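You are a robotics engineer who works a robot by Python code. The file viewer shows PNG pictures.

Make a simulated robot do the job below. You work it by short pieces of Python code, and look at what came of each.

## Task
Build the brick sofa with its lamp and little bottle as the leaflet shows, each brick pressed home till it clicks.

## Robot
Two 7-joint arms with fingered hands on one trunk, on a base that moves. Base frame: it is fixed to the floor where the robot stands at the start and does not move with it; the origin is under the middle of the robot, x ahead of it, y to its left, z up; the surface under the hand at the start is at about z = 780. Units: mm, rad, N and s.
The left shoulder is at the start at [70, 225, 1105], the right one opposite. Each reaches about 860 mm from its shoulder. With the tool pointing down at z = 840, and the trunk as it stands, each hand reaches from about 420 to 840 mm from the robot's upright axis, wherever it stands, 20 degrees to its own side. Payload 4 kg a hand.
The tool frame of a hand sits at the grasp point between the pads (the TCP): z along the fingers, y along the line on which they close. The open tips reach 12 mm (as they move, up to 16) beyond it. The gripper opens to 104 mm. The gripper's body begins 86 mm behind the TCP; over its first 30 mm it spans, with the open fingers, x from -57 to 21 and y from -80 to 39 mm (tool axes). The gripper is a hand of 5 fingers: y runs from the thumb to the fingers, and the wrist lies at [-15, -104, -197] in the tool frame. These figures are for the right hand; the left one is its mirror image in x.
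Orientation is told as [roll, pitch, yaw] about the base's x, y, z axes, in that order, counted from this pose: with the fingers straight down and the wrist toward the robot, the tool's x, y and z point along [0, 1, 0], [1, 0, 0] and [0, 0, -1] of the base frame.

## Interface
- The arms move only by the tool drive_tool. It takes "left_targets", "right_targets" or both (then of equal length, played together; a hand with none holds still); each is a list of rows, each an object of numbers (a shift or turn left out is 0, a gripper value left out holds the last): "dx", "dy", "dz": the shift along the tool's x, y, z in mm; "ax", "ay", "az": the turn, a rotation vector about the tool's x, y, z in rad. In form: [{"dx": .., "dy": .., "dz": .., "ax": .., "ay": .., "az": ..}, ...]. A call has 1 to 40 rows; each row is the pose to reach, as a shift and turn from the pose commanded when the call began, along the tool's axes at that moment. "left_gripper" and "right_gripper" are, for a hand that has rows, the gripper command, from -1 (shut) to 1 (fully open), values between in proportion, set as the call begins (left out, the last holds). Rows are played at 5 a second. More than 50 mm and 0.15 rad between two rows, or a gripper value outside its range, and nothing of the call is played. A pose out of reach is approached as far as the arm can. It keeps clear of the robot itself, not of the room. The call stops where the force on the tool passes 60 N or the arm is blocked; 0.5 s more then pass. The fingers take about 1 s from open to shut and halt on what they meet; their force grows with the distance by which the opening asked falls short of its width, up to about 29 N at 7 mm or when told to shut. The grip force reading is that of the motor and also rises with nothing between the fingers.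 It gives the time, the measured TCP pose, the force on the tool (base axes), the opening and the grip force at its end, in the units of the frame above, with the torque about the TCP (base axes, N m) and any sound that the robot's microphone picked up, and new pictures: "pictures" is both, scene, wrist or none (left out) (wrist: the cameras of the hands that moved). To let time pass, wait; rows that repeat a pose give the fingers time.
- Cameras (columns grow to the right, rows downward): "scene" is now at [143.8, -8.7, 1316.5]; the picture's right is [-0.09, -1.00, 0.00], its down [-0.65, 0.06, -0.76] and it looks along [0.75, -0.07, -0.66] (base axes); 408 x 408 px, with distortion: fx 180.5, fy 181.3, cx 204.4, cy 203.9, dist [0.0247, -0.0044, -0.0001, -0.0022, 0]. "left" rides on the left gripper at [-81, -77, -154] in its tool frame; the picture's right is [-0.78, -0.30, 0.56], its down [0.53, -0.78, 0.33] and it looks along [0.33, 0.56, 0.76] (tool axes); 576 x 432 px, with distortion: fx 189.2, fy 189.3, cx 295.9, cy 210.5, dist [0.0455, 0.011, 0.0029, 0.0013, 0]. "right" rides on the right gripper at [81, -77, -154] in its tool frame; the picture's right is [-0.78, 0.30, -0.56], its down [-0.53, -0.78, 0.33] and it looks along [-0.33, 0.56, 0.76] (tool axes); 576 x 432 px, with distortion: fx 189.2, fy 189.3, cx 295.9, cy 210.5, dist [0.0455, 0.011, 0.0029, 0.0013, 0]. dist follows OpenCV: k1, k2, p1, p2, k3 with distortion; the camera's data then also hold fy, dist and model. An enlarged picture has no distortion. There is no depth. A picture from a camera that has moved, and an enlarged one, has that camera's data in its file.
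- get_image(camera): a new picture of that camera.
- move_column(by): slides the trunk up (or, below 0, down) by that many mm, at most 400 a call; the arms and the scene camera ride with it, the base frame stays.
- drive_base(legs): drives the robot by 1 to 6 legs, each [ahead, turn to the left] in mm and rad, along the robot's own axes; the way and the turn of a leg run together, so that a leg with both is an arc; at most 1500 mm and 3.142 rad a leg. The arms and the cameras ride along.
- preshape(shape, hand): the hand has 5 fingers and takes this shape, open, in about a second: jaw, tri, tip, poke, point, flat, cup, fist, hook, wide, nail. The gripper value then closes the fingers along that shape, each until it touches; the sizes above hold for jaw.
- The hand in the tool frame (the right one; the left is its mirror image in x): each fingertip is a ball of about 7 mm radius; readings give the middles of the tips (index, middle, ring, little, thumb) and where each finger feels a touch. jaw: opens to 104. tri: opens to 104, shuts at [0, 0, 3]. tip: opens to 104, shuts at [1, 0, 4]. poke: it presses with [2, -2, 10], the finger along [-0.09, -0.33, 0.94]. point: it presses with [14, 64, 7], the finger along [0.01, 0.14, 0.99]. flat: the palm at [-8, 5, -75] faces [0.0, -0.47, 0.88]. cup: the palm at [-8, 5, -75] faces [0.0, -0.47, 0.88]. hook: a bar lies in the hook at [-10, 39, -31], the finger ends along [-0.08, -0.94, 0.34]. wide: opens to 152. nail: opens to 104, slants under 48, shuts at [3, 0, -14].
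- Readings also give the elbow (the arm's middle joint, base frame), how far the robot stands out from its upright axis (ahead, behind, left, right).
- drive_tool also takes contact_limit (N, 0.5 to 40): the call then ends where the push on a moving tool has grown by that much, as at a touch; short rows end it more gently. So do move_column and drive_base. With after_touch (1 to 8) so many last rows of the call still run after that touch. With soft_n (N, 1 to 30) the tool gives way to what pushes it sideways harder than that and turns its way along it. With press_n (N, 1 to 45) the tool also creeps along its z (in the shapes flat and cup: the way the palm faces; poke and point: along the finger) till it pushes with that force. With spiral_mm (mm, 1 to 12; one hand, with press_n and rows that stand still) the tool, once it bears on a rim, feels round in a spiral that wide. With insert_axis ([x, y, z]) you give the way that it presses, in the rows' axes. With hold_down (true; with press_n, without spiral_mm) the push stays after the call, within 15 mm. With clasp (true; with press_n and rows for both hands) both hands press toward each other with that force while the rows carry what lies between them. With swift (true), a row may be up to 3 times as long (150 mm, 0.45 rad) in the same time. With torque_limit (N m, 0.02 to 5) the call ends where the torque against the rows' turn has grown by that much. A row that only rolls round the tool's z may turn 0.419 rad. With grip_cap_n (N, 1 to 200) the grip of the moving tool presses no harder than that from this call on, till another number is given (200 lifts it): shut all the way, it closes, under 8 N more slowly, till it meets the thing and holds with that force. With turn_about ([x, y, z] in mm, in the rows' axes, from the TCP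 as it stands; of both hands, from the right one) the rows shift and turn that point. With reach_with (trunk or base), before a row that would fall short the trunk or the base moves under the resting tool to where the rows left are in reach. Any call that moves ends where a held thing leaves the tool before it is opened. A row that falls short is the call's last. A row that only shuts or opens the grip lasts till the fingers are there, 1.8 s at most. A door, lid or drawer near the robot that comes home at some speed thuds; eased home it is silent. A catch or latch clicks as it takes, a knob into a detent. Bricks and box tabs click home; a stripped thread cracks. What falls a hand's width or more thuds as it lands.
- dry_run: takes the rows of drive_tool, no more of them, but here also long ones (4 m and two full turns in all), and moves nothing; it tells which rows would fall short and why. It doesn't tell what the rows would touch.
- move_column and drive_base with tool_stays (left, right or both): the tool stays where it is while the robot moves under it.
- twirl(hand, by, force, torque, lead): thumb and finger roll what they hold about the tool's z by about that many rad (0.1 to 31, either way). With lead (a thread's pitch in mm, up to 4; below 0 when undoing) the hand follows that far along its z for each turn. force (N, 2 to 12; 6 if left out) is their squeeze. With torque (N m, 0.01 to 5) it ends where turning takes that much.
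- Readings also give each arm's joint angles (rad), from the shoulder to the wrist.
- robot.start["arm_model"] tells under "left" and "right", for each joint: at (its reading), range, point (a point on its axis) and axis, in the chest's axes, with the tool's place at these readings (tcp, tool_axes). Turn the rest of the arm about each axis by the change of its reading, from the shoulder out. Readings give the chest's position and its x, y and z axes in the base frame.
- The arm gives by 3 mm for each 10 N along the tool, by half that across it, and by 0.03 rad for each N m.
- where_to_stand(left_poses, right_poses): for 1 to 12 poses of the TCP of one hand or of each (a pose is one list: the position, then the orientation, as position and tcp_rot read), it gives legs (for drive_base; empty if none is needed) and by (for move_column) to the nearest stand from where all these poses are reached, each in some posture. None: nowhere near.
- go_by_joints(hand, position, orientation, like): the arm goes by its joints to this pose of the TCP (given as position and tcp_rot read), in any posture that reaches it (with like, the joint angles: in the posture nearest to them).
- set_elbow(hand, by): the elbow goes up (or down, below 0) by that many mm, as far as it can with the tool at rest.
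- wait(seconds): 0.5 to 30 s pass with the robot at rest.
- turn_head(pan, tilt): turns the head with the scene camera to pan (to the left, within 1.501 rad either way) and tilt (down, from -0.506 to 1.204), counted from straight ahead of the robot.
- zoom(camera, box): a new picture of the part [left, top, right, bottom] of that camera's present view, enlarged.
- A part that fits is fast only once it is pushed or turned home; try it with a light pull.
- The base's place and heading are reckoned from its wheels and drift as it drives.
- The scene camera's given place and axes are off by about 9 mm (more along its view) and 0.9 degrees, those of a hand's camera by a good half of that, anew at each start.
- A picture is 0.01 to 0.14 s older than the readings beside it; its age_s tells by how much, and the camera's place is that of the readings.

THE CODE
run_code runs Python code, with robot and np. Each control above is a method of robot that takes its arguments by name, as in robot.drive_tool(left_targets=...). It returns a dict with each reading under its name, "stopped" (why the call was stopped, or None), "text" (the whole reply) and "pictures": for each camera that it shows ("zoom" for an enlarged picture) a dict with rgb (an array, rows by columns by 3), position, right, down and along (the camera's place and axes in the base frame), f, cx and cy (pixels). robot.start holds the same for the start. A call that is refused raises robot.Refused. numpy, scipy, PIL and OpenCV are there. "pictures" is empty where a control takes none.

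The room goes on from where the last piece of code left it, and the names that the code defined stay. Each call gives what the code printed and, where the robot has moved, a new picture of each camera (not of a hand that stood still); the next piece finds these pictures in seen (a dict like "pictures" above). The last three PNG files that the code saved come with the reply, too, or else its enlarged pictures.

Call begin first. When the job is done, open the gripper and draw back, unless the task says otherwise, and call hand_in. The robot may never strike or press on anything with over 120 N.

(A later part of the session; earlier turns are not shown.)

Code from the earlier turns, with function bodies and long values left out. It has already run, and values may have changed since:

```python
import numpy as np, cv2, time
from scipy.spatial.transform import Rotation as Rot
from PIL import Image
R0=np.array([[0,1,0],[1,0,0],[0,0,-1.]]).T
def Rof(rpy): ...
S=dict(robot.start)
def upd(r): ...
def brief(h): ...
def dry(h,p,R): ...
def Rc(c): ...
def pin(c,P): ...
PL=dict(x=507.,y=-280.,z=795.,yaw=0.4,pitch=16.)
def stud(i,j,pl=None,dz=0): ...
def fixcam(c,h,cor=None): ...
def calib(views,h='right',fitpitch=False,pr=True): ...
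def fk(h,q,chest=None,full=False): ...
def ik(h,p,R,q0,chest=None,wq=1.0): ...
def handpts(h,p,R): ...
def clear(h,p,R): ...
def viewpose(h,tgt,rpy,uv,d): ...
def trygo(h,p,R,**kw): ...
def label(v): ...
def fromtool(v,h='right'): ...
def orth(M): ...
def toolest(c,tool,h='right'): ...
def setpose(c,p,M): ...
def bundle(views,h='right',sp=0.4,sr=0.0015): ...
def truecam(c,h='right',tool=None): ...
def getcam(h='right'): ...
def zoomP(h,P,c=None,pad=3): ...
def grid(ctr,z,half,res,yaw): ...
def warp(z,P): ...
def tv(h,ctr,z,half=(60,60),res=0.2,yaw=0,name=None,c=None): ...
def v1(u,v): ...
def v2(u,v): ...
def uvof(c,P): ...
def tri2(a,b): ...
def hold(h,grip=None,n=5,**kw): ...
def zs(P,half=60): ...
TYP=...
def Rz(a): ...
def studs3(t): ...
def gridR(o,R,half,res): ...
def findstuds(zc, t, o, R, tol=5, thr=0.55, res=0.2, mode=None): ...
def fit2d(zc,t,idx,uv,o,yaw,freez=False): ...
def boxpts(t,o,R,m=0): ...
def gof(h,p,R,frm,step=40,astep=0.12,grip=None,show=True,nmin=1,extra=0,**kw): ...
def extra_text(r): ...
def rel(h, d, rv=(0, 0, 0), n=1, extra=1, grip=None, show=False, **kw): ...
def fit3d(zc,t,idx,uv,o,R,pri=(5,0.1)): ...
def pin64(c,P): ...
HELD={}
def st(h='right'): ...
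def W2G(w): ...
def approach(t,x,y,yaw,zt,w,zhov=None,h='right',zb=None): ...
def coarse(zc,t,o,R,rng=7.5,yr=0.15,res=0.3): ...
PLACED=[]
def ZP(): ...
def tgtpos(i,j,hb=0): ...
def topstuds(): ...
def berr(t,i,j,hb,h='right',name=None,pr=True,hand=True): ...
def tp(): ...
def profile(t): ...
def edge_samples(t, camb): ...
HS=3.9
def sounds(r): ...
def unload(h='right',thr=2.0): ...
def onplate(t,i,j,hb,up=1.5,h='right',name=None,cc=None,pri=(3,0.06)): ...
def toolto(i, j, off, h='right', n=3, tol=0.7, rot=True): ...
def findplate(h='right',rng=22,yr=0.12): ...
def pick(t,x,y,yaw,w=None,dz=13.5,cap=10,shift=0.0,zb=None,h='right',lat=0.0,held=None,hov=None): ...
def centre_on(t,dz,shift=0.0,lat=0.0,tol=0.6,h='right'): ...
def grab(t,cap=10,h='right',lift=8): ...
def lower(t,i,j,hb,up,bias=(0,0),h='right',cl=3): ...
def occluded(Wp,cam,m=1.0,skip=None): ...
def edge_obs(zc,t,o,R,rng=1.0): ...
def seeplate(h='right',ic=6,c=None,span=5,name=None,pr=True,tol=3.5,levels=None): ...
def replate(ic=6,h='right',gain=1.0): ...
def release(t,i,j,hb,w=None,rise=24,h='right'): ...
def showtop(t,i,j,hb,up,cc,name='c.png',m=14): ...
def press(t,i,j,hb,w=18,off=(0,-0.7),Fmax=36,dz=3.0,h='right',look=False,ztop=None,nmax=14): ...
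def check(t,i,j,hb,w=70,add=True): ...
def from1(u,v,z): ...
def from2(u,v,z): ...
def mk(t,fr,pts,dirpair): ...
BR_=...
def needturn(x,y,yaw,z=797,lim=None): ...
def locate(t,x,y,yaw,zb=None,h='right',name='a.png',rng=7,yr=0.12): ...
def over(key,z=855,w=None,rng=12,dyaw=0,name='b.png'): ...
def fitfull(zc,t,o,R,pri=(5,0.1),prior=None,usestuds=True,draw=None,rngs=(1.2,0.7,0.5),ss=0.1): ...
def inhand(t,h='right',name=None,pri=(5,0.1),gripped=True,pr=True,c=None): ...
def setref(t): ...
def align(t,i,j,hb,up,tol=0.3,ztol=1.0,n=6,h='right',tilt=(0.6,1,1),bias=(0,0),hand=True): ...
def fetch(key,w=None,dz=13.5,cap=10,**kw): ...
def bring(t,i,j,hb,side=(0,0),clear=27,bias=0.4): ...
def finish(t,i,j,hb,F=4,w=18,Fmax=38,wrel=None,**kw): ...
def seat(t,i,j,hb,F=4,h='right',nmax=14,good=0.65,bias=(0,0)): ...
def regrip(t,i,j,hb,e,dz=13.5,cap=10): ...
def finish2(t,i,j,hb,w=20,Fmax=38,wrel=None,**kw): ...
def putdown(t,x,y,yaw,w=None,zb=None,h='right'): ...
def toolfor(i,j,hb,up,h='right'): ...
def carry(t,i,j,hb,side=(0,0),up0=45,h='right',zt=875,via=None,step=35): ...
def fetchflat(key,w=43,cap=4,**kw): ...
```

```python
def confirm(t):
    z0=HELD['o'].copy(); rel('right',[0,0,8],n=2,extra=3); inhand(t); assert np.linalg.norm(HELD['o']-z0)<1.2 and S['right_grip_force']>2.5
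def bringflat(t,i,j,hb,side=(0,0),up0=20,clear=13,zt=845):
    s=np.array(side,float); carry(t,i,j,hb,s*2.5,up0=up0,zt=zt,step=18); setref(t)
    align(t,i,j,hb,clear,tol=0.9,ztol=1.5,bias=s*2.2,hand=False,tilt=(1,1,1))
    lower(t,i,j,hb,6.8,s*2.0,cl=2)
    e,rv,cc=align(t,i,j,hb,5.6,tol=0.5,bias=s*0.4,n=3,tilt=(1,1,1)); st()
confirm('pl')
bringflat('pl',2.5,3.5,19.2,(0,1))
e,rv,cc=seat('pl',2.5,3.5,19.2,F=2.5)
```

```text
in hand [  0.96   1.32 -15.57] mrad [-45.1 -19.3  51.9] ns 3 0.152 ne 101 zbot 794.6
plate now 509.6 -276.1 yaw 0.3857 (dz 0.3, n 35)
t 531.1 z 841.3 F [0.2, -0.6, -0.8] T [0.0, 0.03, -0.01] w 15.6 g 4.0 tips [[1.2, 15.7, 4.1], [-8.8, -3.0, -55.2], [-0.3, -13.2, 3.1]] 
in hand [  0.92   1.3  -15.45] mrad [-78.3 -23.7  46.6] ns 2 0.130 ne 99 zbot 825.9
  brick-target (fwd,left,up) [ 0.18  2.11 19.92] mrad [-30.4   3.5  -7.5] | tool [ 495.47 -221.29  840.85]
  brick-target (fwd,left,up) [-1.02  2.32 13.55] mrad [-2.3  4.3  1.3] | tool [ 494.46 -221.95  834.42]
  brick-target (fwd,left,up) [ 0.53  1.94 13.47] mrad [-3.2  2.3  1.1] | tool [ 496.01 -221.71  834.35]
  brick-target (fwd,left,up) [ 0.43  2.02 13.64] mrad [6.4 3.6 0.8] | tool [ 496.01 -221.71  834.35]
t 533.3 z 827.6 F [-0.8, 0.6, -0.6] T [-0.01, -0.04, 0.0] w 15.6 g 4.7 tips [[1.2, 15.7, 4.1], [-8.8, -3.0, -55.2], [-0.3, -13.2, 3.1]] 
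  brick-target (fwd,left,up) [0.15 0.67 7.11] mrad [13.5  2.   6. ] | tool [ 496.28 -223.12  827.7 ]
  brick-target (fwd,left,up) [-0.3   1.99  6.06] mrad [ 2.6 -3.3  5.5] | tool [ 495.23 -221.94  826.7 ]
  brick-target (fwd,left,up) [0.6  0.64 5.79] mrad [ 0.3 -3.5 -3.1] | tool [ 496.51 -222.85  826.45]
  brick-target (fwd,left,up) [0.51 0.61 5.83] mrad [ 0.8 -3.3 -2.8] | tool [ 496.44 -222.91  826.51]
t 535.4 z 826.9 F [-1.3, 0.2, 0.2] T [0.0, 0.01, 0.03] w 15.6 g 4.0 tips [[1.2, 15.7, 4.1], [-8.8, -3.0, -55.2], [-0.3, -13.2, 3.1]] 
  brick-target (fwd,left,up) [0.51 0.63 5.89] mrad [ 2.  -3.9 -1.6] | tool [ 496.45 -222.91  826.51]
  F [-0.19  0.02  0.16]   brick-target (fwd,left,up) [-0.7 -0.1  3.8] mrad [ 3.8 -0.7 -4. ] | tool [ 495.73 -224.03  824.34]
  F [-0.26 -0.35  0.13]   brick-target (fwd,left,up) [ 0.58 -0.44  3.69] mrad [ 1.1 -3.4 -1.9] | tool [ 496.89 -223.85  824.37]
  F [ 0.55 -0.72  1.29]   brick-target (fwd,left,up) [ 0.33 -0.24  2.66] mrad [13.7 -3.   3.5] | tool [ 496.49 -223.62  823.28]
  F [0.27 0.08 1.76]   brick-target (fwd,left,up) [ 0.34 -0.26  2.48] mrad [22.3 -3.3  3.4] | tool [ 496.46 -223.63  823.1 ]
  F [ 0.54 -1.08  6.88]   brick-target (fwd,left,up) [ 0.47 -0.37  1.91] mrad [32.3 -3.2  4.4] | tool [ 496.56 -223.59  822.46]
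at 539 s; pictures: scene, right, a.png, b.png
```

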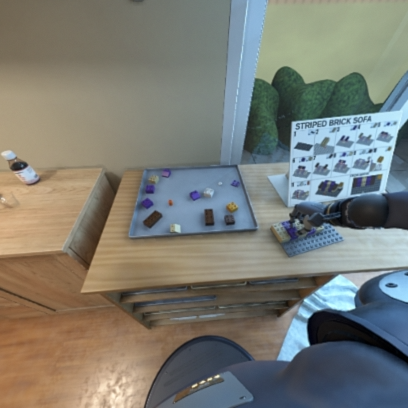

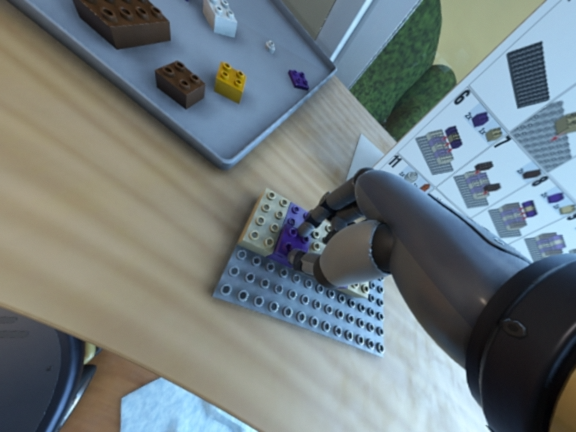

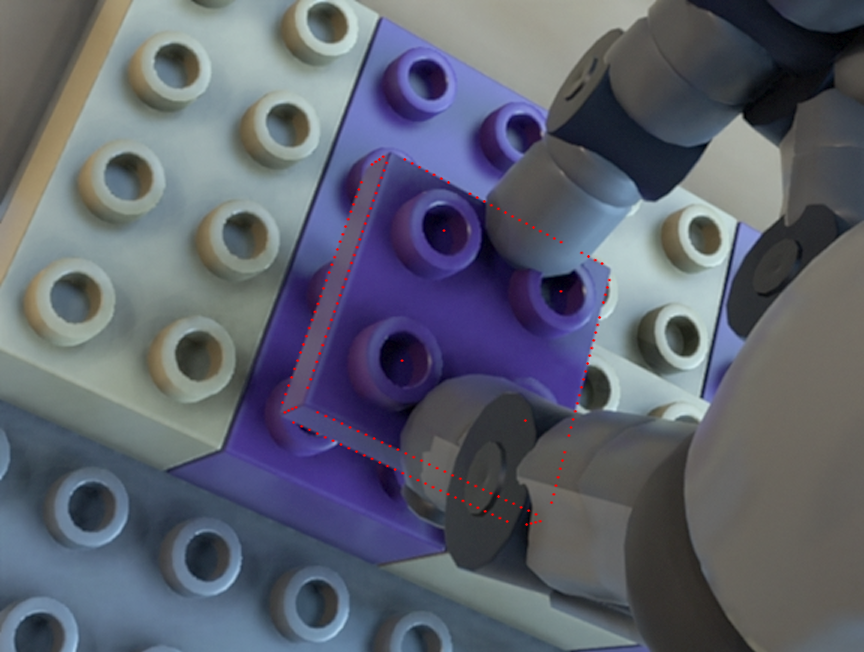

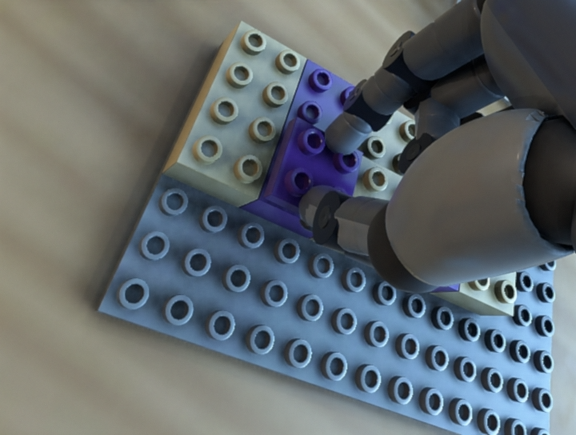

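```python
e,rv,cc=release('pl',2.5,3.5,19.2,w=34)
rel('right',[0,0,25],n=2)
r=upd(robot.preshape(shape='poke',hand='right')); hold('right',None,2); extra_text(r); print(S['right_fingertips'],S['right_width'])
z=robot.zoom(camera='right',box=[230,160,390,320])
```

```text
t 541.0 z 822.1 F [0.5, -0.8, 0.6] T [0.03, -0.02, -0.01] w 34.3 g 0.2 tips [[0.2, 23.9, 3.9], [-8.5, -4.0, -46.7], [-0.4, -25.1, 3.0]] 
  on plate (fwd,left,up) [ 0.25 -0.16  2.26] mrad [35.3 14.   2.9] ns 2 0.058 ne 150
right_fingertips: [[2.1, 5.3, 5.8], [-8.8, -2.9, -44.8], [-24.3, -7.8, -50.2], [-37.9, -9.5, -57.3], [10.6, 0.2, -37.8]]
[[2.5, 1.2, 2.6], [-9.3, -2.8, -46.9], [-25.6, -6.7, -55.1], [-36.9, -9.0, -61.8], [6.4, -2.7, -40.5]] 0.0
at 545 s; pictures: scene, right, a.png
```

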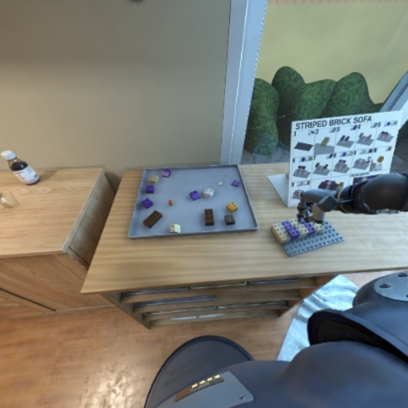

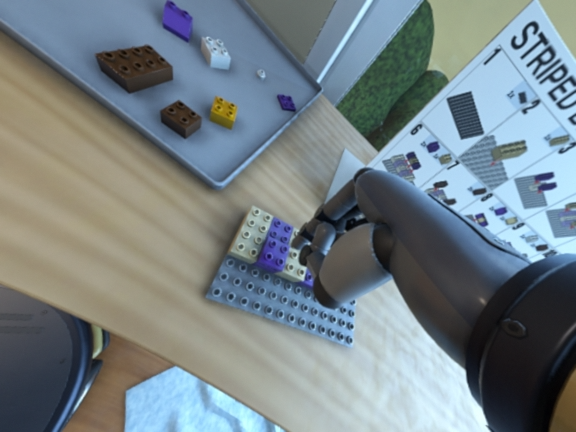

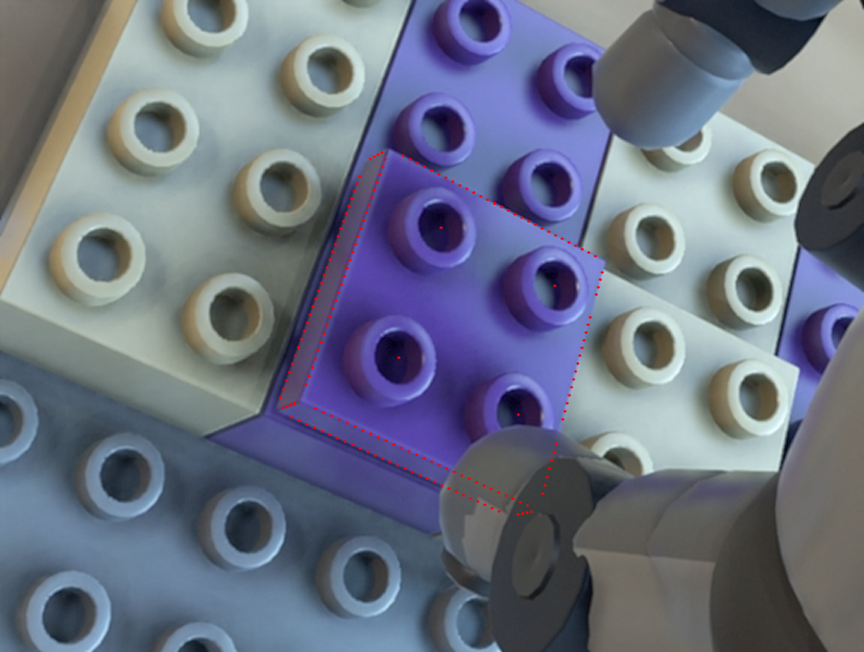

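```python
def poke(t,i,j,hb,off=(-2.0,-2.3),Fmax=24,dz=2.0,h='right',look=False,nmax=14,at=(0,0)):
    T=TYP[t]; zt=hb+T['H']+3+HS+11.5
    if S['right_shape']!='poke':
        cc=seeplate(h,int(round(i)),pr=False); zn=cc['tool'][0][2]-ZP()
        if zn<zt+14: rel(h,[0,0,zt+15-zn],n=2)
        upd(robot.preshape(shape='poke',hand=h)); hold(h,None,2)
    toolto(i,j,[off[0]+at[0],off[1]+at[1],zt+2],n=4,tol=0.6)
    r=rel(h,[0,0,-12],n=6,extra=0,contact_limit=2); click=bool(sounds(r)); Fm=np.zeros(3)
    for k in range(nmax):
        if click: break
        d=np.where(abs(Fm)>1.0,np.clip(Fm*0.12,-.5,.5),0); d[2]=-dz
        r=rel(h,d,n=1,extra=2); click=bool(sounds(r)); Fm=np.array(S.get(h+'_mean force') or S[h+'_contact_force'])
        print('  F',Fm,'T',S[h+'_torque'],'tip',S[h+'_fingertips'][0],S['stopped'] or '')
        if look: onplate(t,i,j,hb,1.5,pri=(2,0.08))
        if Fm[2]>Fmax: break
    r=rel(h,[0,0,max(0,Fm[2])*0.33+26],n=1,extra=2); click|=bool(sounds(r))
    print('CLICK' if click else 'no click'); return click
def totip(w=70):
    upd(robot.preshape(shape='tip',hand='right')); hold('right',W2G(w),2)
ok=poke('pl',2.5,3.5,19.2,look=True); totip(); e,rv,cc=check('pl',2.5,3.5,19.2)
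if ok: PLACED.append(('pl',2.5,3.5,19.2))
```

```text
tool err [-0.3  0.3  0.5]
  F [-0.1   0.4   2.43] T [0.02, -0.01, 0.0] tip [2.5, -0.5, 3.7] 
  on plate (fwd,left,up) [-0.91  0.54  4.59] mrad [15.  66.6 -8.8] ns 2 0.544 ne 96
  F [-0.77 -0.34  6.16] T [0.04, 0.0, 0.02] tip [3.1, -1.8, 1.5] 
  on plate (fwd,left,up) [-1.05  0.6   4.78] mrad [  3.   74.6 -11. ] ns 2 0.559 ne 105
  F [-1.06 -0.07  7.84] T [0.03, -0.02, -0.04] tip [2.4, -0.4, 3.1] 
  on plate (fwd,left,up) [-1.77  1.1   5.33] mrad [-72.8 107.3  -9.1] ns 2 0.632 ne 91
  F [-1.71 -0.56 10.92] T [0.06, -0.01, 0.01] tip [2.6, 0.2, 3.1] 
  on plate (fwd,left,up) [-0.74  0.28  1.53] mrad [-29.7  31.9  -5.1] ns 2 0.286 ne 87
   SOUND: ['heard: click']
  F [-1.62 -0.51 15.54] T [0.08, -0.01, 0.05] tip [2.3, 0.4, 2.7] 
  on plate (fwd,left,up) [-0.15 -0.12  0.03] mrad [-1.3  9.2  0.3] ns 2 0.198 ne 65
CLICK
plate now 509.1 -275.9 yaw 0.3877 (dz 0.2, n 40)
  on plate (fwd,left,up) [ 0.09 -0.17 -0.2 ] mrad [-3.4  3.6  0.5] ns 4 0.139 ne 90
at 556 s; pictures: scene, right, a.png
```

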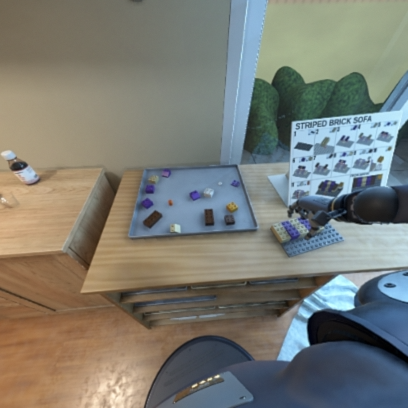

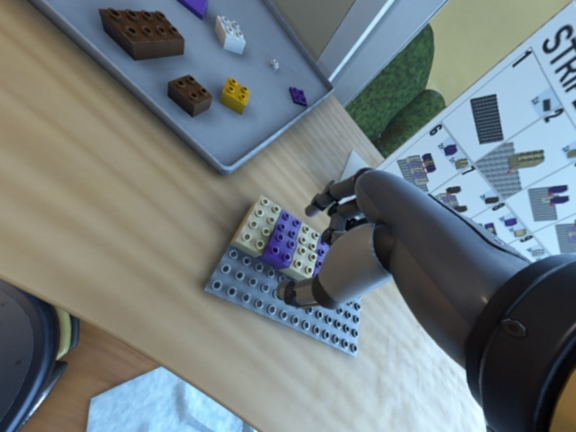

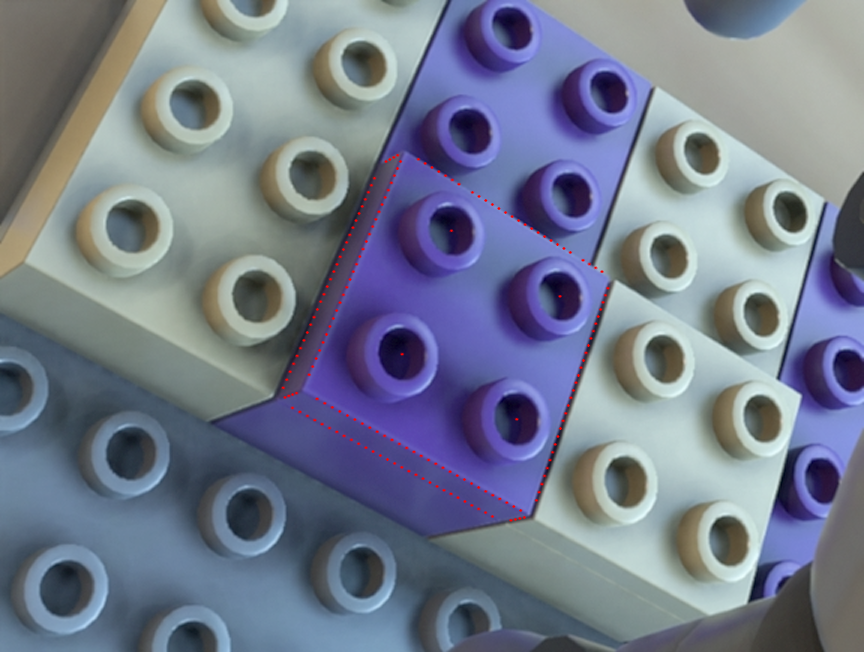

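```python
fetchflat('plP2',w=41); confirm('pl')
```

```text
located [743.07 -43.3  784.2 ] yaw -0.448 n 4 minsc 1.08 rms 0.04
  shift from the map [ 1.75 -2.07] -0.027 q [0.923, 0.749, -0.775, 1.473, 0.428, -1.662, 1.285]
located [743.04 -43.35 784.2 ] yaw -0.449 n 4 minsc 1.06 rms 0.04
located [742.8  -42.14 784.2 ] yaw -0.446 n 4 minsc 1.08 rms 0.19
located [742.25 -42.36 784.2 ] yaw -0.444 n 4 minsc 1.09 rms 0.23
located [742.37 -43.12 784.2 ] yaw -0.444 n 4 minsc 1.07 rms 0.23
right t 564.4 pos [741.0, -42.2, 800.1] rot [-0.002, 0.002, -0.444] F [-0.9, 0.4, 0.0] T [0.01, 0.0, 0.01] w 41.2 g 0.1 stop None
in hand [  1.56  -0.81 -15.83] mrad [-0.5 -3.9 -7.4] ns 3 0.049 ne 143 zbot 783.8
in hand [ -0.25   0.14 -13.86] mrad [-1.6 -4.1 -7.1] ns 3 0.043 ne 136 zbot 782.9
t 567.4 z 796.2 F [-0.1, -0.7, 0.2] T [0.03, 0.0, 0.02] w 41.3 g 0.0 tips [[-0.2, 27.8, 3.7], [-8.8, -4.3, -46.7], [-0.6, -29.1, 2.3]] 
in hand [ -0.88   1.2  -12.72] mrad [-0.8 -1.4 -6.1] ns 3 0.049 ne 128 zbot 783.6
t 568.7 z 798.2 F [1.8, -0.7, 4.2] T [-0.02, -0.05, -0.01] w 17.4 g 4.4 tips [[-0.7, 15.1, 4.5], [-9.2, -4.3, -48.2], [0.1, -15.2, 3.5]] 
t 569.6 z 800.4 F [-0.3, -0.1, -0.1] T [-0.01, 0.0, -0.01] w 14.4 g 4.3 tips [[0.3, 13.8, 3.5], [-10.4, -3.8, -54.6], [0.1, -15.2, 3.5]] 
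in hand [ -2.3    2.01 -14.07] mrad [-77.3  54.4  17.8] ns 2 0.368 ne 100 zbot 786.7
in hand [ -2.35   1.86 -14.32] mrad [-88.8  50.4  22.1] ns 2 0.418 ne 110 zbot 786.8
in hand [ -1.94   1.38 -15.07] mrad [-104.     9.5   43.5] ns 2 0.173 ne 103 zbot 793.6
at 572 s; pictures: scene, right, b.png, a.png
```

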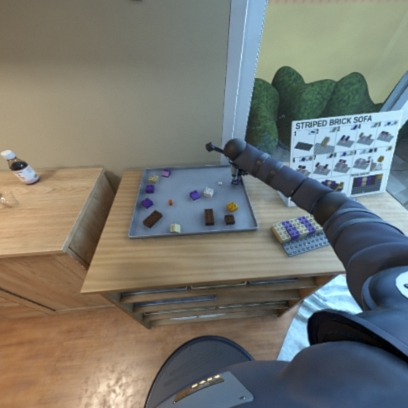

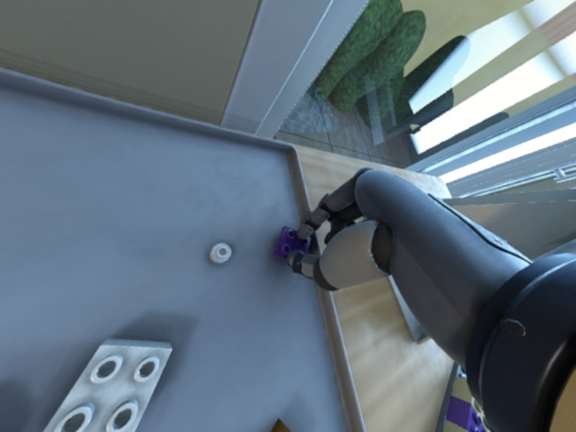

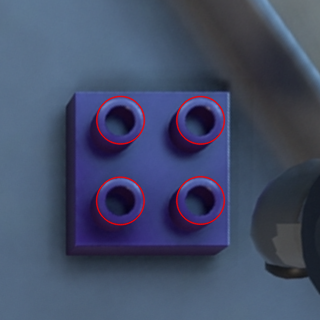

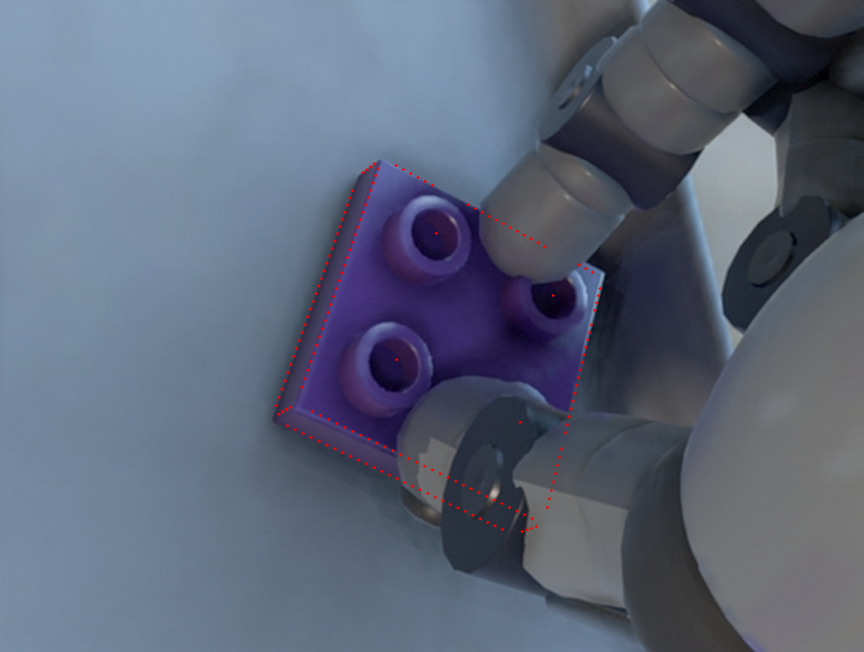

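```python
def refit(t,name='a.png',h='right'):
    c=getcam(h); p,Rt=c['tool']; o=p+Rt@HELD['o']; R=Rt@HELD['R']; zc=zoomP(h,boxpts(t,o,R,7),c); best=None; top=np.array([0,0,TYP[t]['H']])
    for dr in [(0,0,0),(0.04,0,0),(-0.04,0,0),(0,0.04,0),(0,-0.04,0),(0,0,0.025),(0,0,-0.025)]:
        R1=R@Rot.from_rotvec(dr).as_matrix(); o2,R2,info=fitfull(zc,t,o+R@top-R1@top,R1,(3,0.1),rngs=(1.5,1.0,0.7,0.5))
        P,U,N,I,ppm=edge_obs(zc,t,o2,R2,0.5); r=((np.c_[pin64(zc,o2+P@R2.T)]-U)*N).sum(1)/ppm; sc=np.exp(-(r/0.12)**2).sum()-30*info['srms']
        if best is None or sc>best[0]: best=(sc,o2,R2)
    o,R,info=fitfull(zc,t,best[1],best[2],(3,0.1),rngs=(0.5,),draw=name); HELD.update(o=Rt.T@(o-p),R=Rt.T@R)
    print('refit',R0@HELD['o'],'mrad',(Rot.from_matrix(R0@HELD['R']).as_rotvec()*1000).round(1),'score %.0f'%best[0],'ns',info['ns'],'%.3f'%info['srms'])
def setref(t):
    HELD.pop('ref',None); inhand(t,pr=False); refit(t); HELD['ref']=(HELD['o'].copy(),HELD['R'].copy())
refit('pl'); hold('right',None,8); refit('pl'); st()
```

```text
refit [ -2.44   1.66 -14.39] mrad [-102.6   45.7   33.3] score 75 ns 2 0.373
refit [ -2.47   1.74 -14.3 ] mrad [-97.8  42.5  32.7] score 78 ns 2 0.380
t 573.7 z 808.1 F [0.3, 0.0, 0.7] T [-0.01, 0.02, -0.02] w 14.2 g 3.8 tips [[0.3, 13.8, 3.5], [-10.4, -3.8, -54.6], [0.1, -15.2, 3.5]]
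at 574 s; pictures: scene, a.png
```

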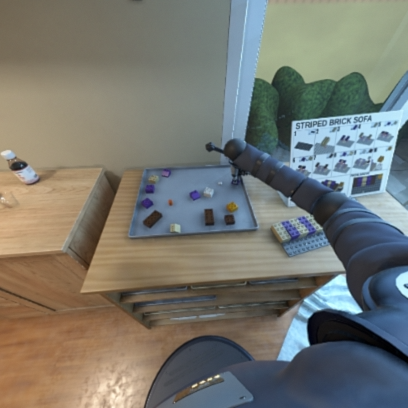

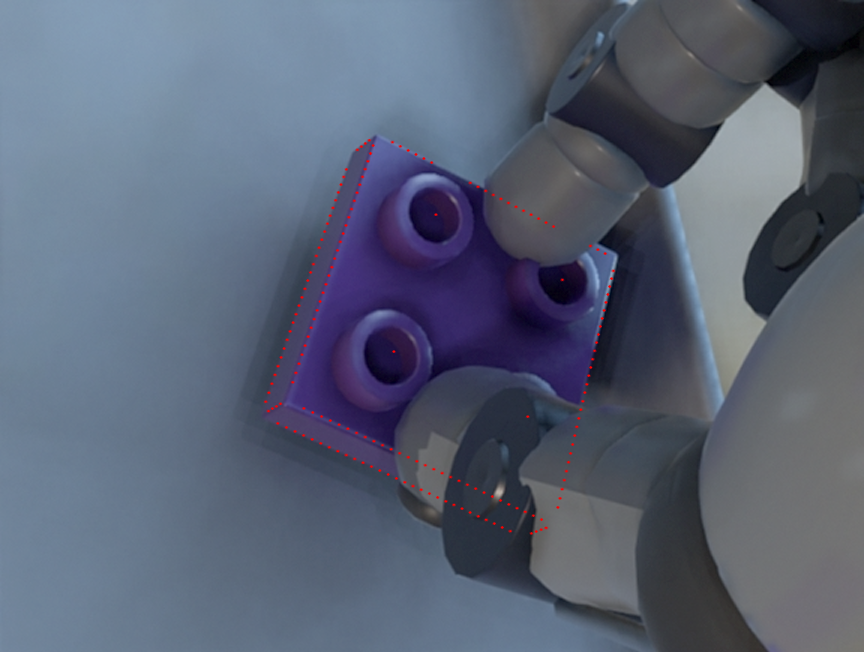

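```python
from scipy.optimize import minimize
def circ_samples(t):
    P=[];G=[]
    for x,y in TYP[t]['st']:
        for r in (2.85,4.75):
            for a in np.arange(0,2*np.pi,0.35): P.append([x+r*np.cos(a),y+r*np.sin(a),TYP[t]['H']+HS]); G.append([-np.sin(a),np.cos(a),0])
    return np.array(P),np.array(G)
def direct(zc,t,o,R,sd=(0.8,0.8,0.8,0.05,0.04,0.03),prior=None,pri=((3,3,3),(.2,.2,.2)),N=400,it=7,seed=0):
    P,G,I=edge_samples(t,R.T@(zc['position']-o)); ok=~occluded(o+P@R.T,zc['position'],skip=o); P=P[ok];G=G[ok]
    P2,G2=circ_samples(t); wt=np.r_[np.ones(len(P)),0.5*np.ones(len(P2))]; P=np.r_[P,P2]; G=np.r_[G,G2]
    top=np.array([0,0,TYP[t]['H']*0.8]); rng=np.random.default_rng(seed); mu=np.zeros(6); C=np.diag(np.array(sd)**2); o0,R0_=prior or (o,R)
    u=np.c_[pin64(zc,o+P@R.T)]; tg=np.c_[pin64(zc,o+(P+G*.5)@R.T)]-u; tg/=np.linalg.norm(tg,axis=1)[:,None]; nr=np.c_[-tg[:,1],tg[:,0]].astype(np.float32)
    I_=np.sqrt(zc['rgb'].astype(np.float32)+4)
    def pose(x):
        Rr=R@Rot.from_rotvec(x[...,3:]).as_matrix(); return o+R@top+x[...,:3]@R.T-Rr@top,Rr
    for k in range(it+4):
        sg=[2.5,2.5,2,2,1.5,1.5,1.2][min(k,6)]; B=cv2.GaussianBlur(I_,(0,0),sg); gx=cv2.Sobel(B,cv2.CV_32F,1,0)/8*sg; gy=cv2.Sobel(B,cv2.CV_32F,0,1)/8*sg
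        X=rng.multivariate_normal(mu,C,N); oo,RR=pose(X); Wp=oo[:,None]+np.einsum('nij,pj->npi',RR,P); mx,my=pin(zc,Wp)
        g=np.linalg.norm(cv2.remap(gx,mx,my,cv2.INTER_LINEAR)*nr[None,:,0,None]+cv2.remap(gy,mx,my,cv2.INTER_LINEAR)*nr[None,:,1,None],axis=2)
        sc=(g/(g+0.35)*wt).sum(1)-0.5*((((oo-o0)@R0_)/pri[0])**2).sum(1)-0.5*((Rot.from_matrix(R0_.T@RR).as_rotvec()/pri[1])**2).sum(1)
        E=X[np.argsort(-sc)[:N//10]]; d=E-mu; mu=E.mean(0); C=0.7*d.T@d/len(E)+0.3*C*0.5
    oo,RR=pose(mu); return oo,RR,float(np.sort(sc)[-N//10:].mean())
def overlay(zc,t,o,R,name,k=1.5):
    d=cv2.resize(zc['rgb'],None,fx=k,fy=k,interpolation=cv2.INTER_CUBIC); d=np.clip((d/255.)**0.7*255,0,255).astype(np.uint8).copy(); Pa,_,_=edge_samples(t,R.T@(zc['position']-o))
    for u in np.c_[pin64(zc,o+np.r_[Pa,circ_samples(t)[0]]@R.T)]: cv2.circle(d,(int((u[0]*k+(k-1)/2)*16),int((u[1]*k+(k-1)/2)*16)),12,(255,0,0),-1,cv2.LINE_AA,4)
    Image.fromarray(d).save(name)
def refit(t,name='a.png',h='right',n=3):
    c=getcam(h); p,Rt=c['tool']; o=p+Rt@HELD['o']; R=Rt@HELD['R']; zc=zoomP(h,boxpts(t,o,R,7),c); res=[direct(zc,t,o,R,N=800,it=10,seed=s) for s in range(n)]
    for o,R,sc in sorted(res,key=lambda r:r[2]): print('refit',R0@Rt.T@(o-p),'mrad',(Rot.from_matrix(R0@Rt.T@R).as_rotvec()*1000).round(1),'score %.1f'%sc)
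    HELD.update(o=Rt.T@(o-p),R=Rt.T@R)
    if name: overlay(zc,t,o,R,name)
t0=time.time(); refit('pl'); print(time.time()-t0)
```

```text
refit [ -2.06   1.45 -14.87] mrad [-105.5    5.    47.9] score 125.9
refit [ -2.06   1.45 -14.86] mrad [-105.6    5.    47.9] score 125.9
refit [ -2.06   1.45 -14.86] mrad [-105.6    5.1   47.9] score 125.9
6.419945001602173
at 574 s; pictures: a.png
```

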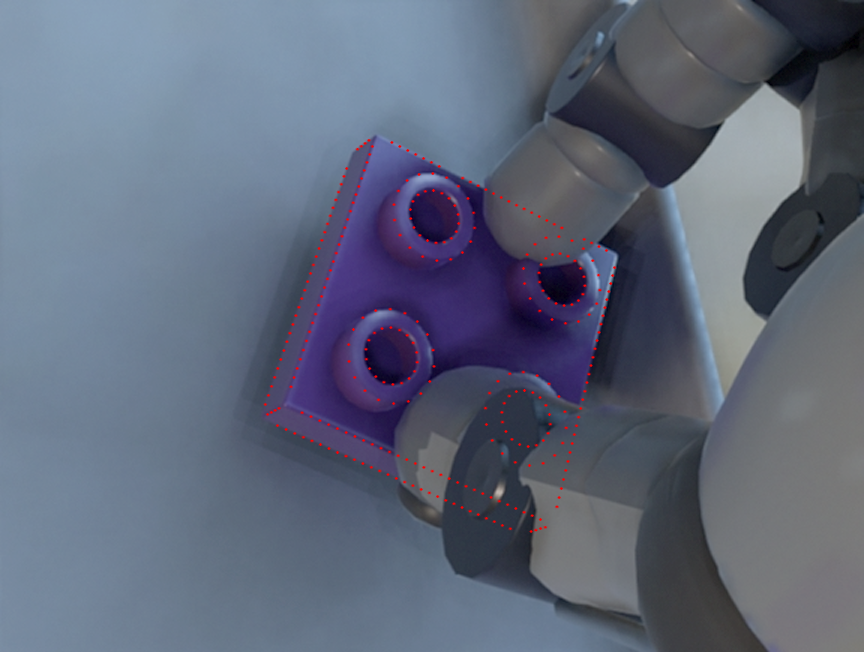

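```python
def inhand(t,h='right',name=None,gripped=True,pr=True,c=None,**kw):
    c=c or getcam(h); p,Rt=c['tool']; ob,Rb=HELD['o'].copy(),HELD['R']; ft=np.array(S[h+'_fingertips']); one=len(TYP[t]['st'])==1
    if 'ref' in HELD:
        o=p+Rt@ob; R=Rt@Rb; zc=zoomP(h,boxpts(t,o,R,7),c)
        o,R,sc=direct(zc,t,o,R,sd=(0.6,0.6,0.5,0.03,0.015,0.02),prior=(p+Rt@HELD['ref'][0],Rt@HELD['ref'][1]),pri=((0.8,1.0,0.4),(0.05,0.015,0.03)))
    else:
        if S[h+'_grip_force']>0.5 and gripped and not HELD.get('fix'): ob[1]=(ft[0,1]+ft[4,1])/2+HELD.get('off',0)
        o=p+Rt@ob; R=Rt@Rb; zc=zoomP(h,boxpts(t,o,R,9),c); o,R=coarse(zc,t,o,R,rng=6,yr=0 if one else 0.15)
        o,R,sc=direct(zc,t,o,R,sd=(0.8,0.8,1.0,0.05,0.03,0.02),N=600,it=9,pri=((3,3,3),(0.2,0.2,0.02 if one else 0.2)) if gripped else ((3,3,2),(0.01,0.01,0.02 if one else 0.2)))
    HELD.update(o=Rt.T@(o-p),R=Rt.T@R,t=t)
    if pr: print('in hand',R0@HELD['o'],'mrad',(Rot.from_matrix(R0@HELD['R']).as_rotvec()*1000).round(1),'score %.0f'%sc,'zbot %.1f'%o[2])
    if name: overlay(zc,t,o,R,name)
    return zc
def setref(t):
    HELD.pop('ref',None); refit(t,n=2); HELD['ref']=(HELD['o'].copy(),HELD['R'].copy())
def onplate(t,i,j,hb,up=1.5,h='right',name=None,cc=None,pri=None):
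    cc=cc or seeplate(h,ic=int(round(i)),pr=False); Rp=Rz(PL['yaw']); o=tgtpos(i,j,hb)+[0,0,up]; one=len(TYP[t]['st'])==1
    c=robot.get_image(camera=h)['pictures'][h]; c=setpose(c,cc['position'],Rc(cc)); c['tool']=cc['tool']
    zc=zoomP(h,boxpts(t,o,Rp,9),c); o,R=coarse(zc,t,o,Rp,rng=4,yr=0 if one else 0.06)
    o,R,sc=direct(zc,t,o,R,sd=(0.5,0.5,0.8,0.03,0.03,0.015),N=600,it=8,pri=((2,2,2),(0.06,0.06,0.02 if one else 0.1)))
    e=Rp.T@(o-tgtpos(i,j,hb)); rv=Rot.from_matrix(Rp.T@R).as_rotvec()
    if name: overlay(zc,t,o,R,name)
    print('  on plate (fwd,left,up)',e,'mrad',(rv*1000).round(1),'score %.0f'%sc); return e,rv,cc
bringflat('pl',6.5,3.5,19.2,(0,-1))
e,rv,cc=seat('pl',6.5,3.5,19.2,F=2.0)
```

```text
plate now 508.7 -276.5 yaw 0.3894 (dz -0.4, n 57)
t 580.2 z 838.9 F [-1.1, 0.6, -0.2] T [0.0, 0.01, 0.04] w 14.2 g 3.7 tips [[0.3, 13.8, 3.5], [-10.4, -3.8, -54.6], [0.1, -15.2, 3.5]] 
refit [ -1.86   1.5  -14.84] mrad [-72.   -3.   54.4] score 143.4
refit [ -1.87   1.5  -14.83] mrad [-71.9  -2.8  54.4] score 143.4
  brick-target (fwd,left,up) [ 1.7  -1.47 19.31] mrad [ 30.6 -12.    6.2] | tool [ 523.87 -283.88  839.52]
  brick-target (fwd,left,up) [ 0.33 -1.66 13.11] mrad [-0.1  7.3  5.6] | tool [ 522.77 -284.05  833.38]
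  brick-target (fwd,left,up) [ 0.31 -1.71 13.15] mrad [-2.8  8.1  4.4] | tool [ 522.77 -284.05  833.38]
t 581.8 z 826.9 F [0.4, 0.0, -0.1] T [-0.04, -0.01, -0.04] w 14.2 g 4.2 tips [[0.3, 13.8, 3.5], [-10.4, -3.8, -54.6], [0.1, -15.2, 3.5]] 
  brick-target (fwd,left,up) [-0.4  -1.07  7.03] mrad [-0.4  5.1  4.7] | tool [ 521.85 -283.75  827.27]
  brick-target (fwd,left,up) [ 0.37 -0.32  4.63] mrad [-4.1  7.   0. ] | tool [ 522.23 -282.8   824.92]
t 582.5 z 824.0 F [-0.1, 0.9, -0.2] T [0.0, -0.02, -0.01] w 14.2 g 4.1 tips [[0.3, 13.8, 3.5], [-10.4, -3.8, -54.6], [0.1, -15.2, 3.5]] 
  brick-target (fwd,left,up) [ 0.38 -0.32  4.62] mrad [-3.9  7.4  0. ] | tool [ 522.24 -282.8   824.91]
  F [-0.25  0.26  2.25]   brick-target (fwd,left,up) [ 0.58 -0.34  4.1 ] mrad [ 6.1 10.2  0.4] | tool [ 522.36 -282.66  824.37]
at 583 s; pictures: scene, right, a.png, b.png
```

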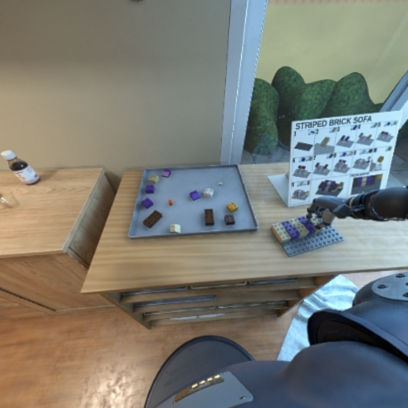

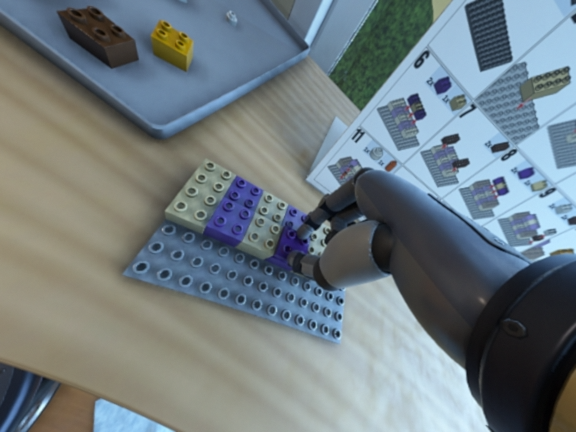

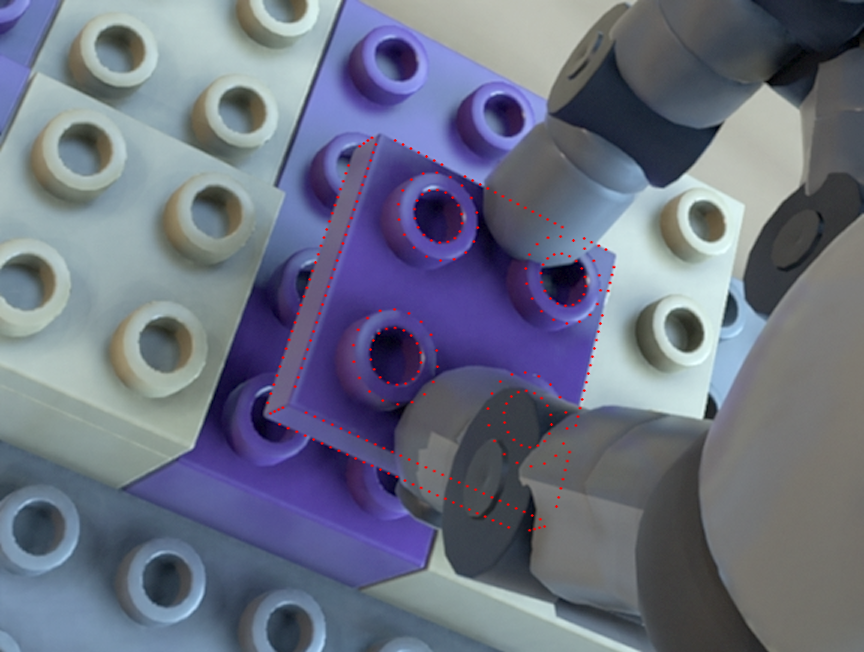

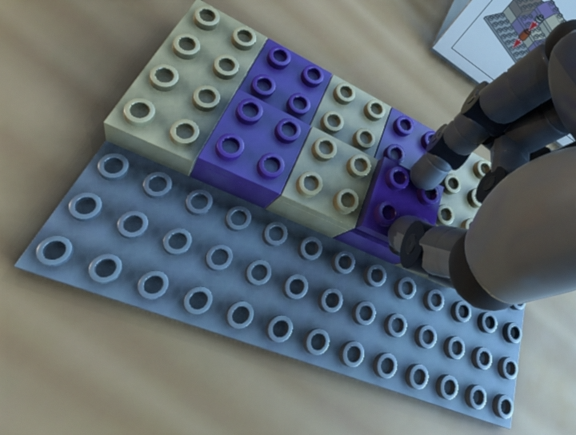

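```python
def seat(t,i,j,hb,F=4,h='right',nmax=14,good=0.65,bias=(0,0),zin=3.6):
    e,rv,cc=berr(t,i,j,hb,pr=False); Fm=np.array(S.get(h+'_mean force') or [0,0,0.])
    for k in range(nmax):
        Rp=Rz(PL['yaw']); err=e[:2]-bias; many=len(TYP[t]['st'])>1
        bad=np.abs(err).max()>good or (many and abs(rv[2])*TYP[t]['L']/2>0.45) or (Fm[2]>1.5 and e[2]>zin); w=np.zeros(3)
        if Fm[2]>F and not bad: break
        if bad:
            d=Rp@np.r_[-err*0.9,0]; d[2]=(Fm[2]*0.3+0.1) if Fm[2]>1.2 else (-0.5 if e[2]>4.6 else 0)
            if abs(rv[2])>0.006 and many: w[2]=-rv[2]; d-=np.cross(w,cc['tool'][1]@HELD['o'])
        else:
            d=Rp@np.r_[-err*0.5*(Fm[2]<1),0]+np.where(abs(Fm)>1,np.clip(Fm*0.2,-.5,.5),0); d[2]=-1.2
        r=rel(h,d,w,n=1,extra=2); s=sounds(r); Fm=np.array(S.get(h+'_mean force') or S[h+'_contact_force']); print('  F',Fm,S['stopped'] or '',end='')
        e,rv,cc=berr(t,i,j,hb,pr=False)
        if s: break
    Image.fromarray(cc['rgb']).save('b.png'); return e,rv,cc
e,rv,cc=seat('pl',6.5,3.5,19.2,F=2.0)
```

```text
brick-target (fwd,left,up) [ 0.61 -0.39  4.1 ] mrad [ 1.  10.3  2.2] | tool [ 522.36 -282.66  824.37]
  F [-0.59  0.23  0.06]   brick-target (fwd,left,up) [ 0.35 -0.21  4.09] mrad [2.  7.9 3.3] | tool [ 522.19 -282.64  824.33]
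  F [0.63 0.37 3.15]   brick-target (fwd,left,up) [-0.15  0.19  3.39] mrad [33.1  0.3  0. ] | tool [ 521.39 -282.92  823.75]
at 585 s; pictures: scene, b.png
```

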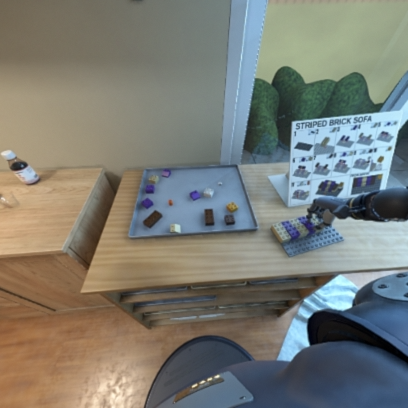

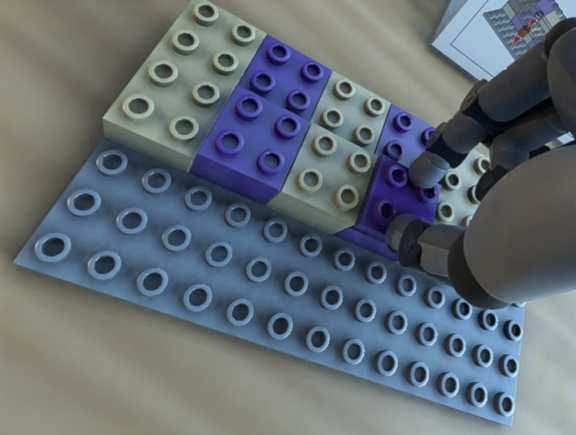

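```python
def finish3(t,i,j,hb,wrel=None,Fmax=24,**kw):
    e,rv,cc=release(t,i,j,hb,w=wrel)
    if np.abs(e[:2]).max()>0.6 or e[2]>3.65 or (abs(rv[2])>0.025 and len(TYP[t]['st'])>1): print('NOT ENGAGED'); return False
    ok=poke(t,i,j,hb,Fmax=Fmax,**kw); totip(); e,rv,cc=check(t,i,j,hb)
    if ok: PLACED.append((t,i,j,hb))
    return ok
finish3('pl',6.5,3.5,19.2,wrel=34)
```

```text
t 586.3 z 822.9 F [-0.5, -0.1, 0.2] T [-0.02, -0.01, 0.01] w 36.1 g 0.0 tips [[-0.3, 24.0, 4.4], [-9.2, -3.8, -46.4], [0.5, -25.1, 2.4]] 
  on plate (fwd,left,up) [ 0.19 -0.12  2.62] mrad [23.5 -0.7  1.2] score 144
  tool err [ 0.58  0.22 -0.89]
  F [ 0.11 -0.21  4.01] T [0.02, 0.0, 0.01] tip [2.3, -0.7, 3.3] 
  F [ 0.16 -0.8   7.75] T [0.03, 0.01, 0.05] tip [1.3, 0.4, 2.6] 
  F [-0.14 -0.92  9.33] T [0.07, 0.01, 0.0] tip [2.1, 1.2, 3.5] 
  F [ 0.64 -1.   10.03] T [0.06, 0.03, -0.03] tip [1.9, 0.0, 3.0] 
   SOUND: ['heard: click']
  F [ 1.27 -1.2  13.8 ] T [0.09, 0.0, 0.0] tip [3.2, -1.7, 2.5] 
CLICK
plate now 508.4 -276.0 yaw 0.3904 (dz -0.2, n 59)
  on plate (fwd,left,up) [-0.12  0.1  -0.08] mrad [ 3.3 10.8  2.2] score 116
at 602 s; pictures: scene, right, a.png
```

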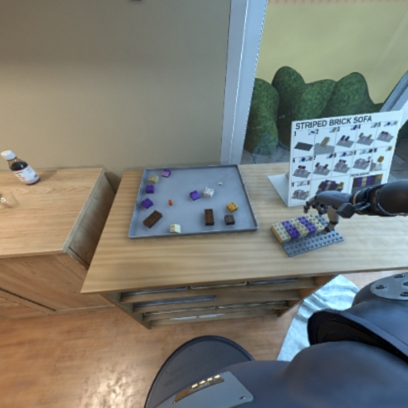

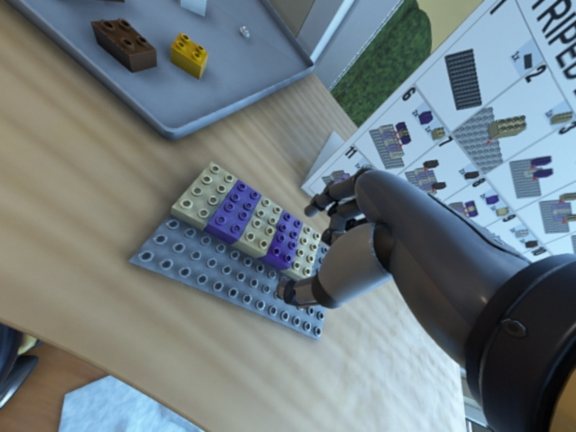

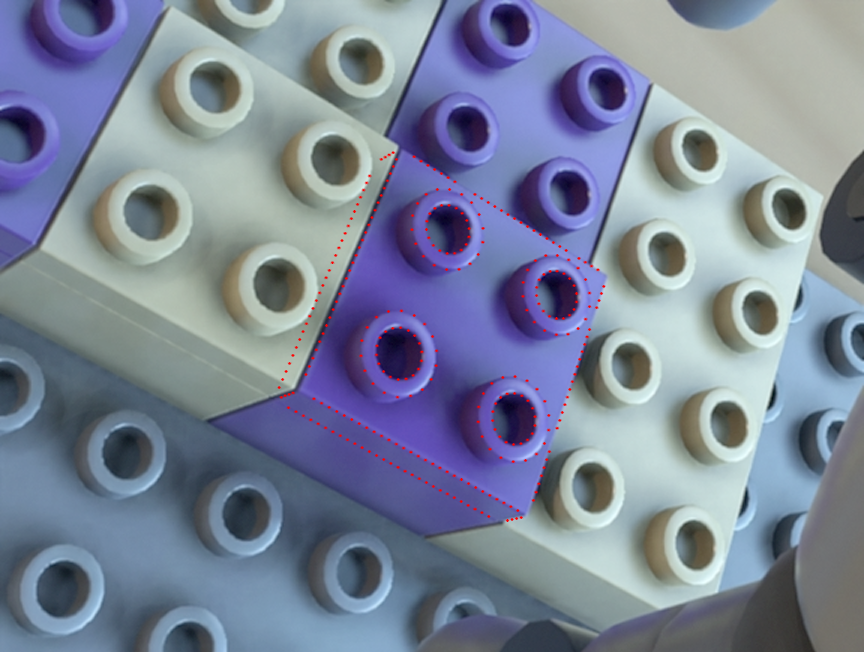

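```python
rel('right',[0,0,30],n=2,extra=0)
trygo('right',[600,-60,885],Rof([0,0,0.1]),step=35)
r=upd(robot.drive_base(legs=[[0,0.3]])); print(S['robot x, y, heading'],S['stopped']); brief('right')
upd(robot.turn_head(pan=-0.7,tilt=0.85))
dry('right',[530,-240,830],Rof([0,0,0.39]))
dry('right',[731,316,800],Rof([0,0,-0.22]))
dry('right',[778,272,797],Rof([0,0,-0.25]))
```

```text
right t 604.5 pos [599.7, -56.2, 883.9] rot [-0.002, 0.004, 0.102] F [0.6, -0.3, 0.5] T [0.0, -0.01, 0.01] w 71.8 g 0.0 stop None
[1.7, 2.1, 0.8] None
right t 606.0 pos [588.4, 124.7, 884.3] rot [0.0, 0.001, 0.409] F [-0.8, -0.3, 0.1] T [0.04, -0.01, -0.04] w 71.8 g 0.0 stop None
every row is in reach
right fingertips at the last pose, as now bent (base frame): [[569.0, -223.0, 825.0], [530.0, -249.0, 876.0], [534.0, -265.0, 885.0], [536.0, -277.0, 891.0], [491.0, -256.0, 826.0]]
every row is in reach
right fingertips at the last pose, as now bent (base frame): [[772.0, 308.0, 795.0], [725.0, 309.0, 846.0], [719.0, 294.0, 855.0], [714.0, 283.0, 861.0], [689.0, 326.0, 796.0]]
every row is in reach
right fingertips at the last pose, as now bent (base frame): [[819.0, 263.0, 792.0], [772.0, 265.0, 843.0], [765.0, 250.0, 852.0], [760.0, 239.0, 858.0], [736.0, 284.0, 793.0]]
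at 607 s; pictures: scene, right, left
```

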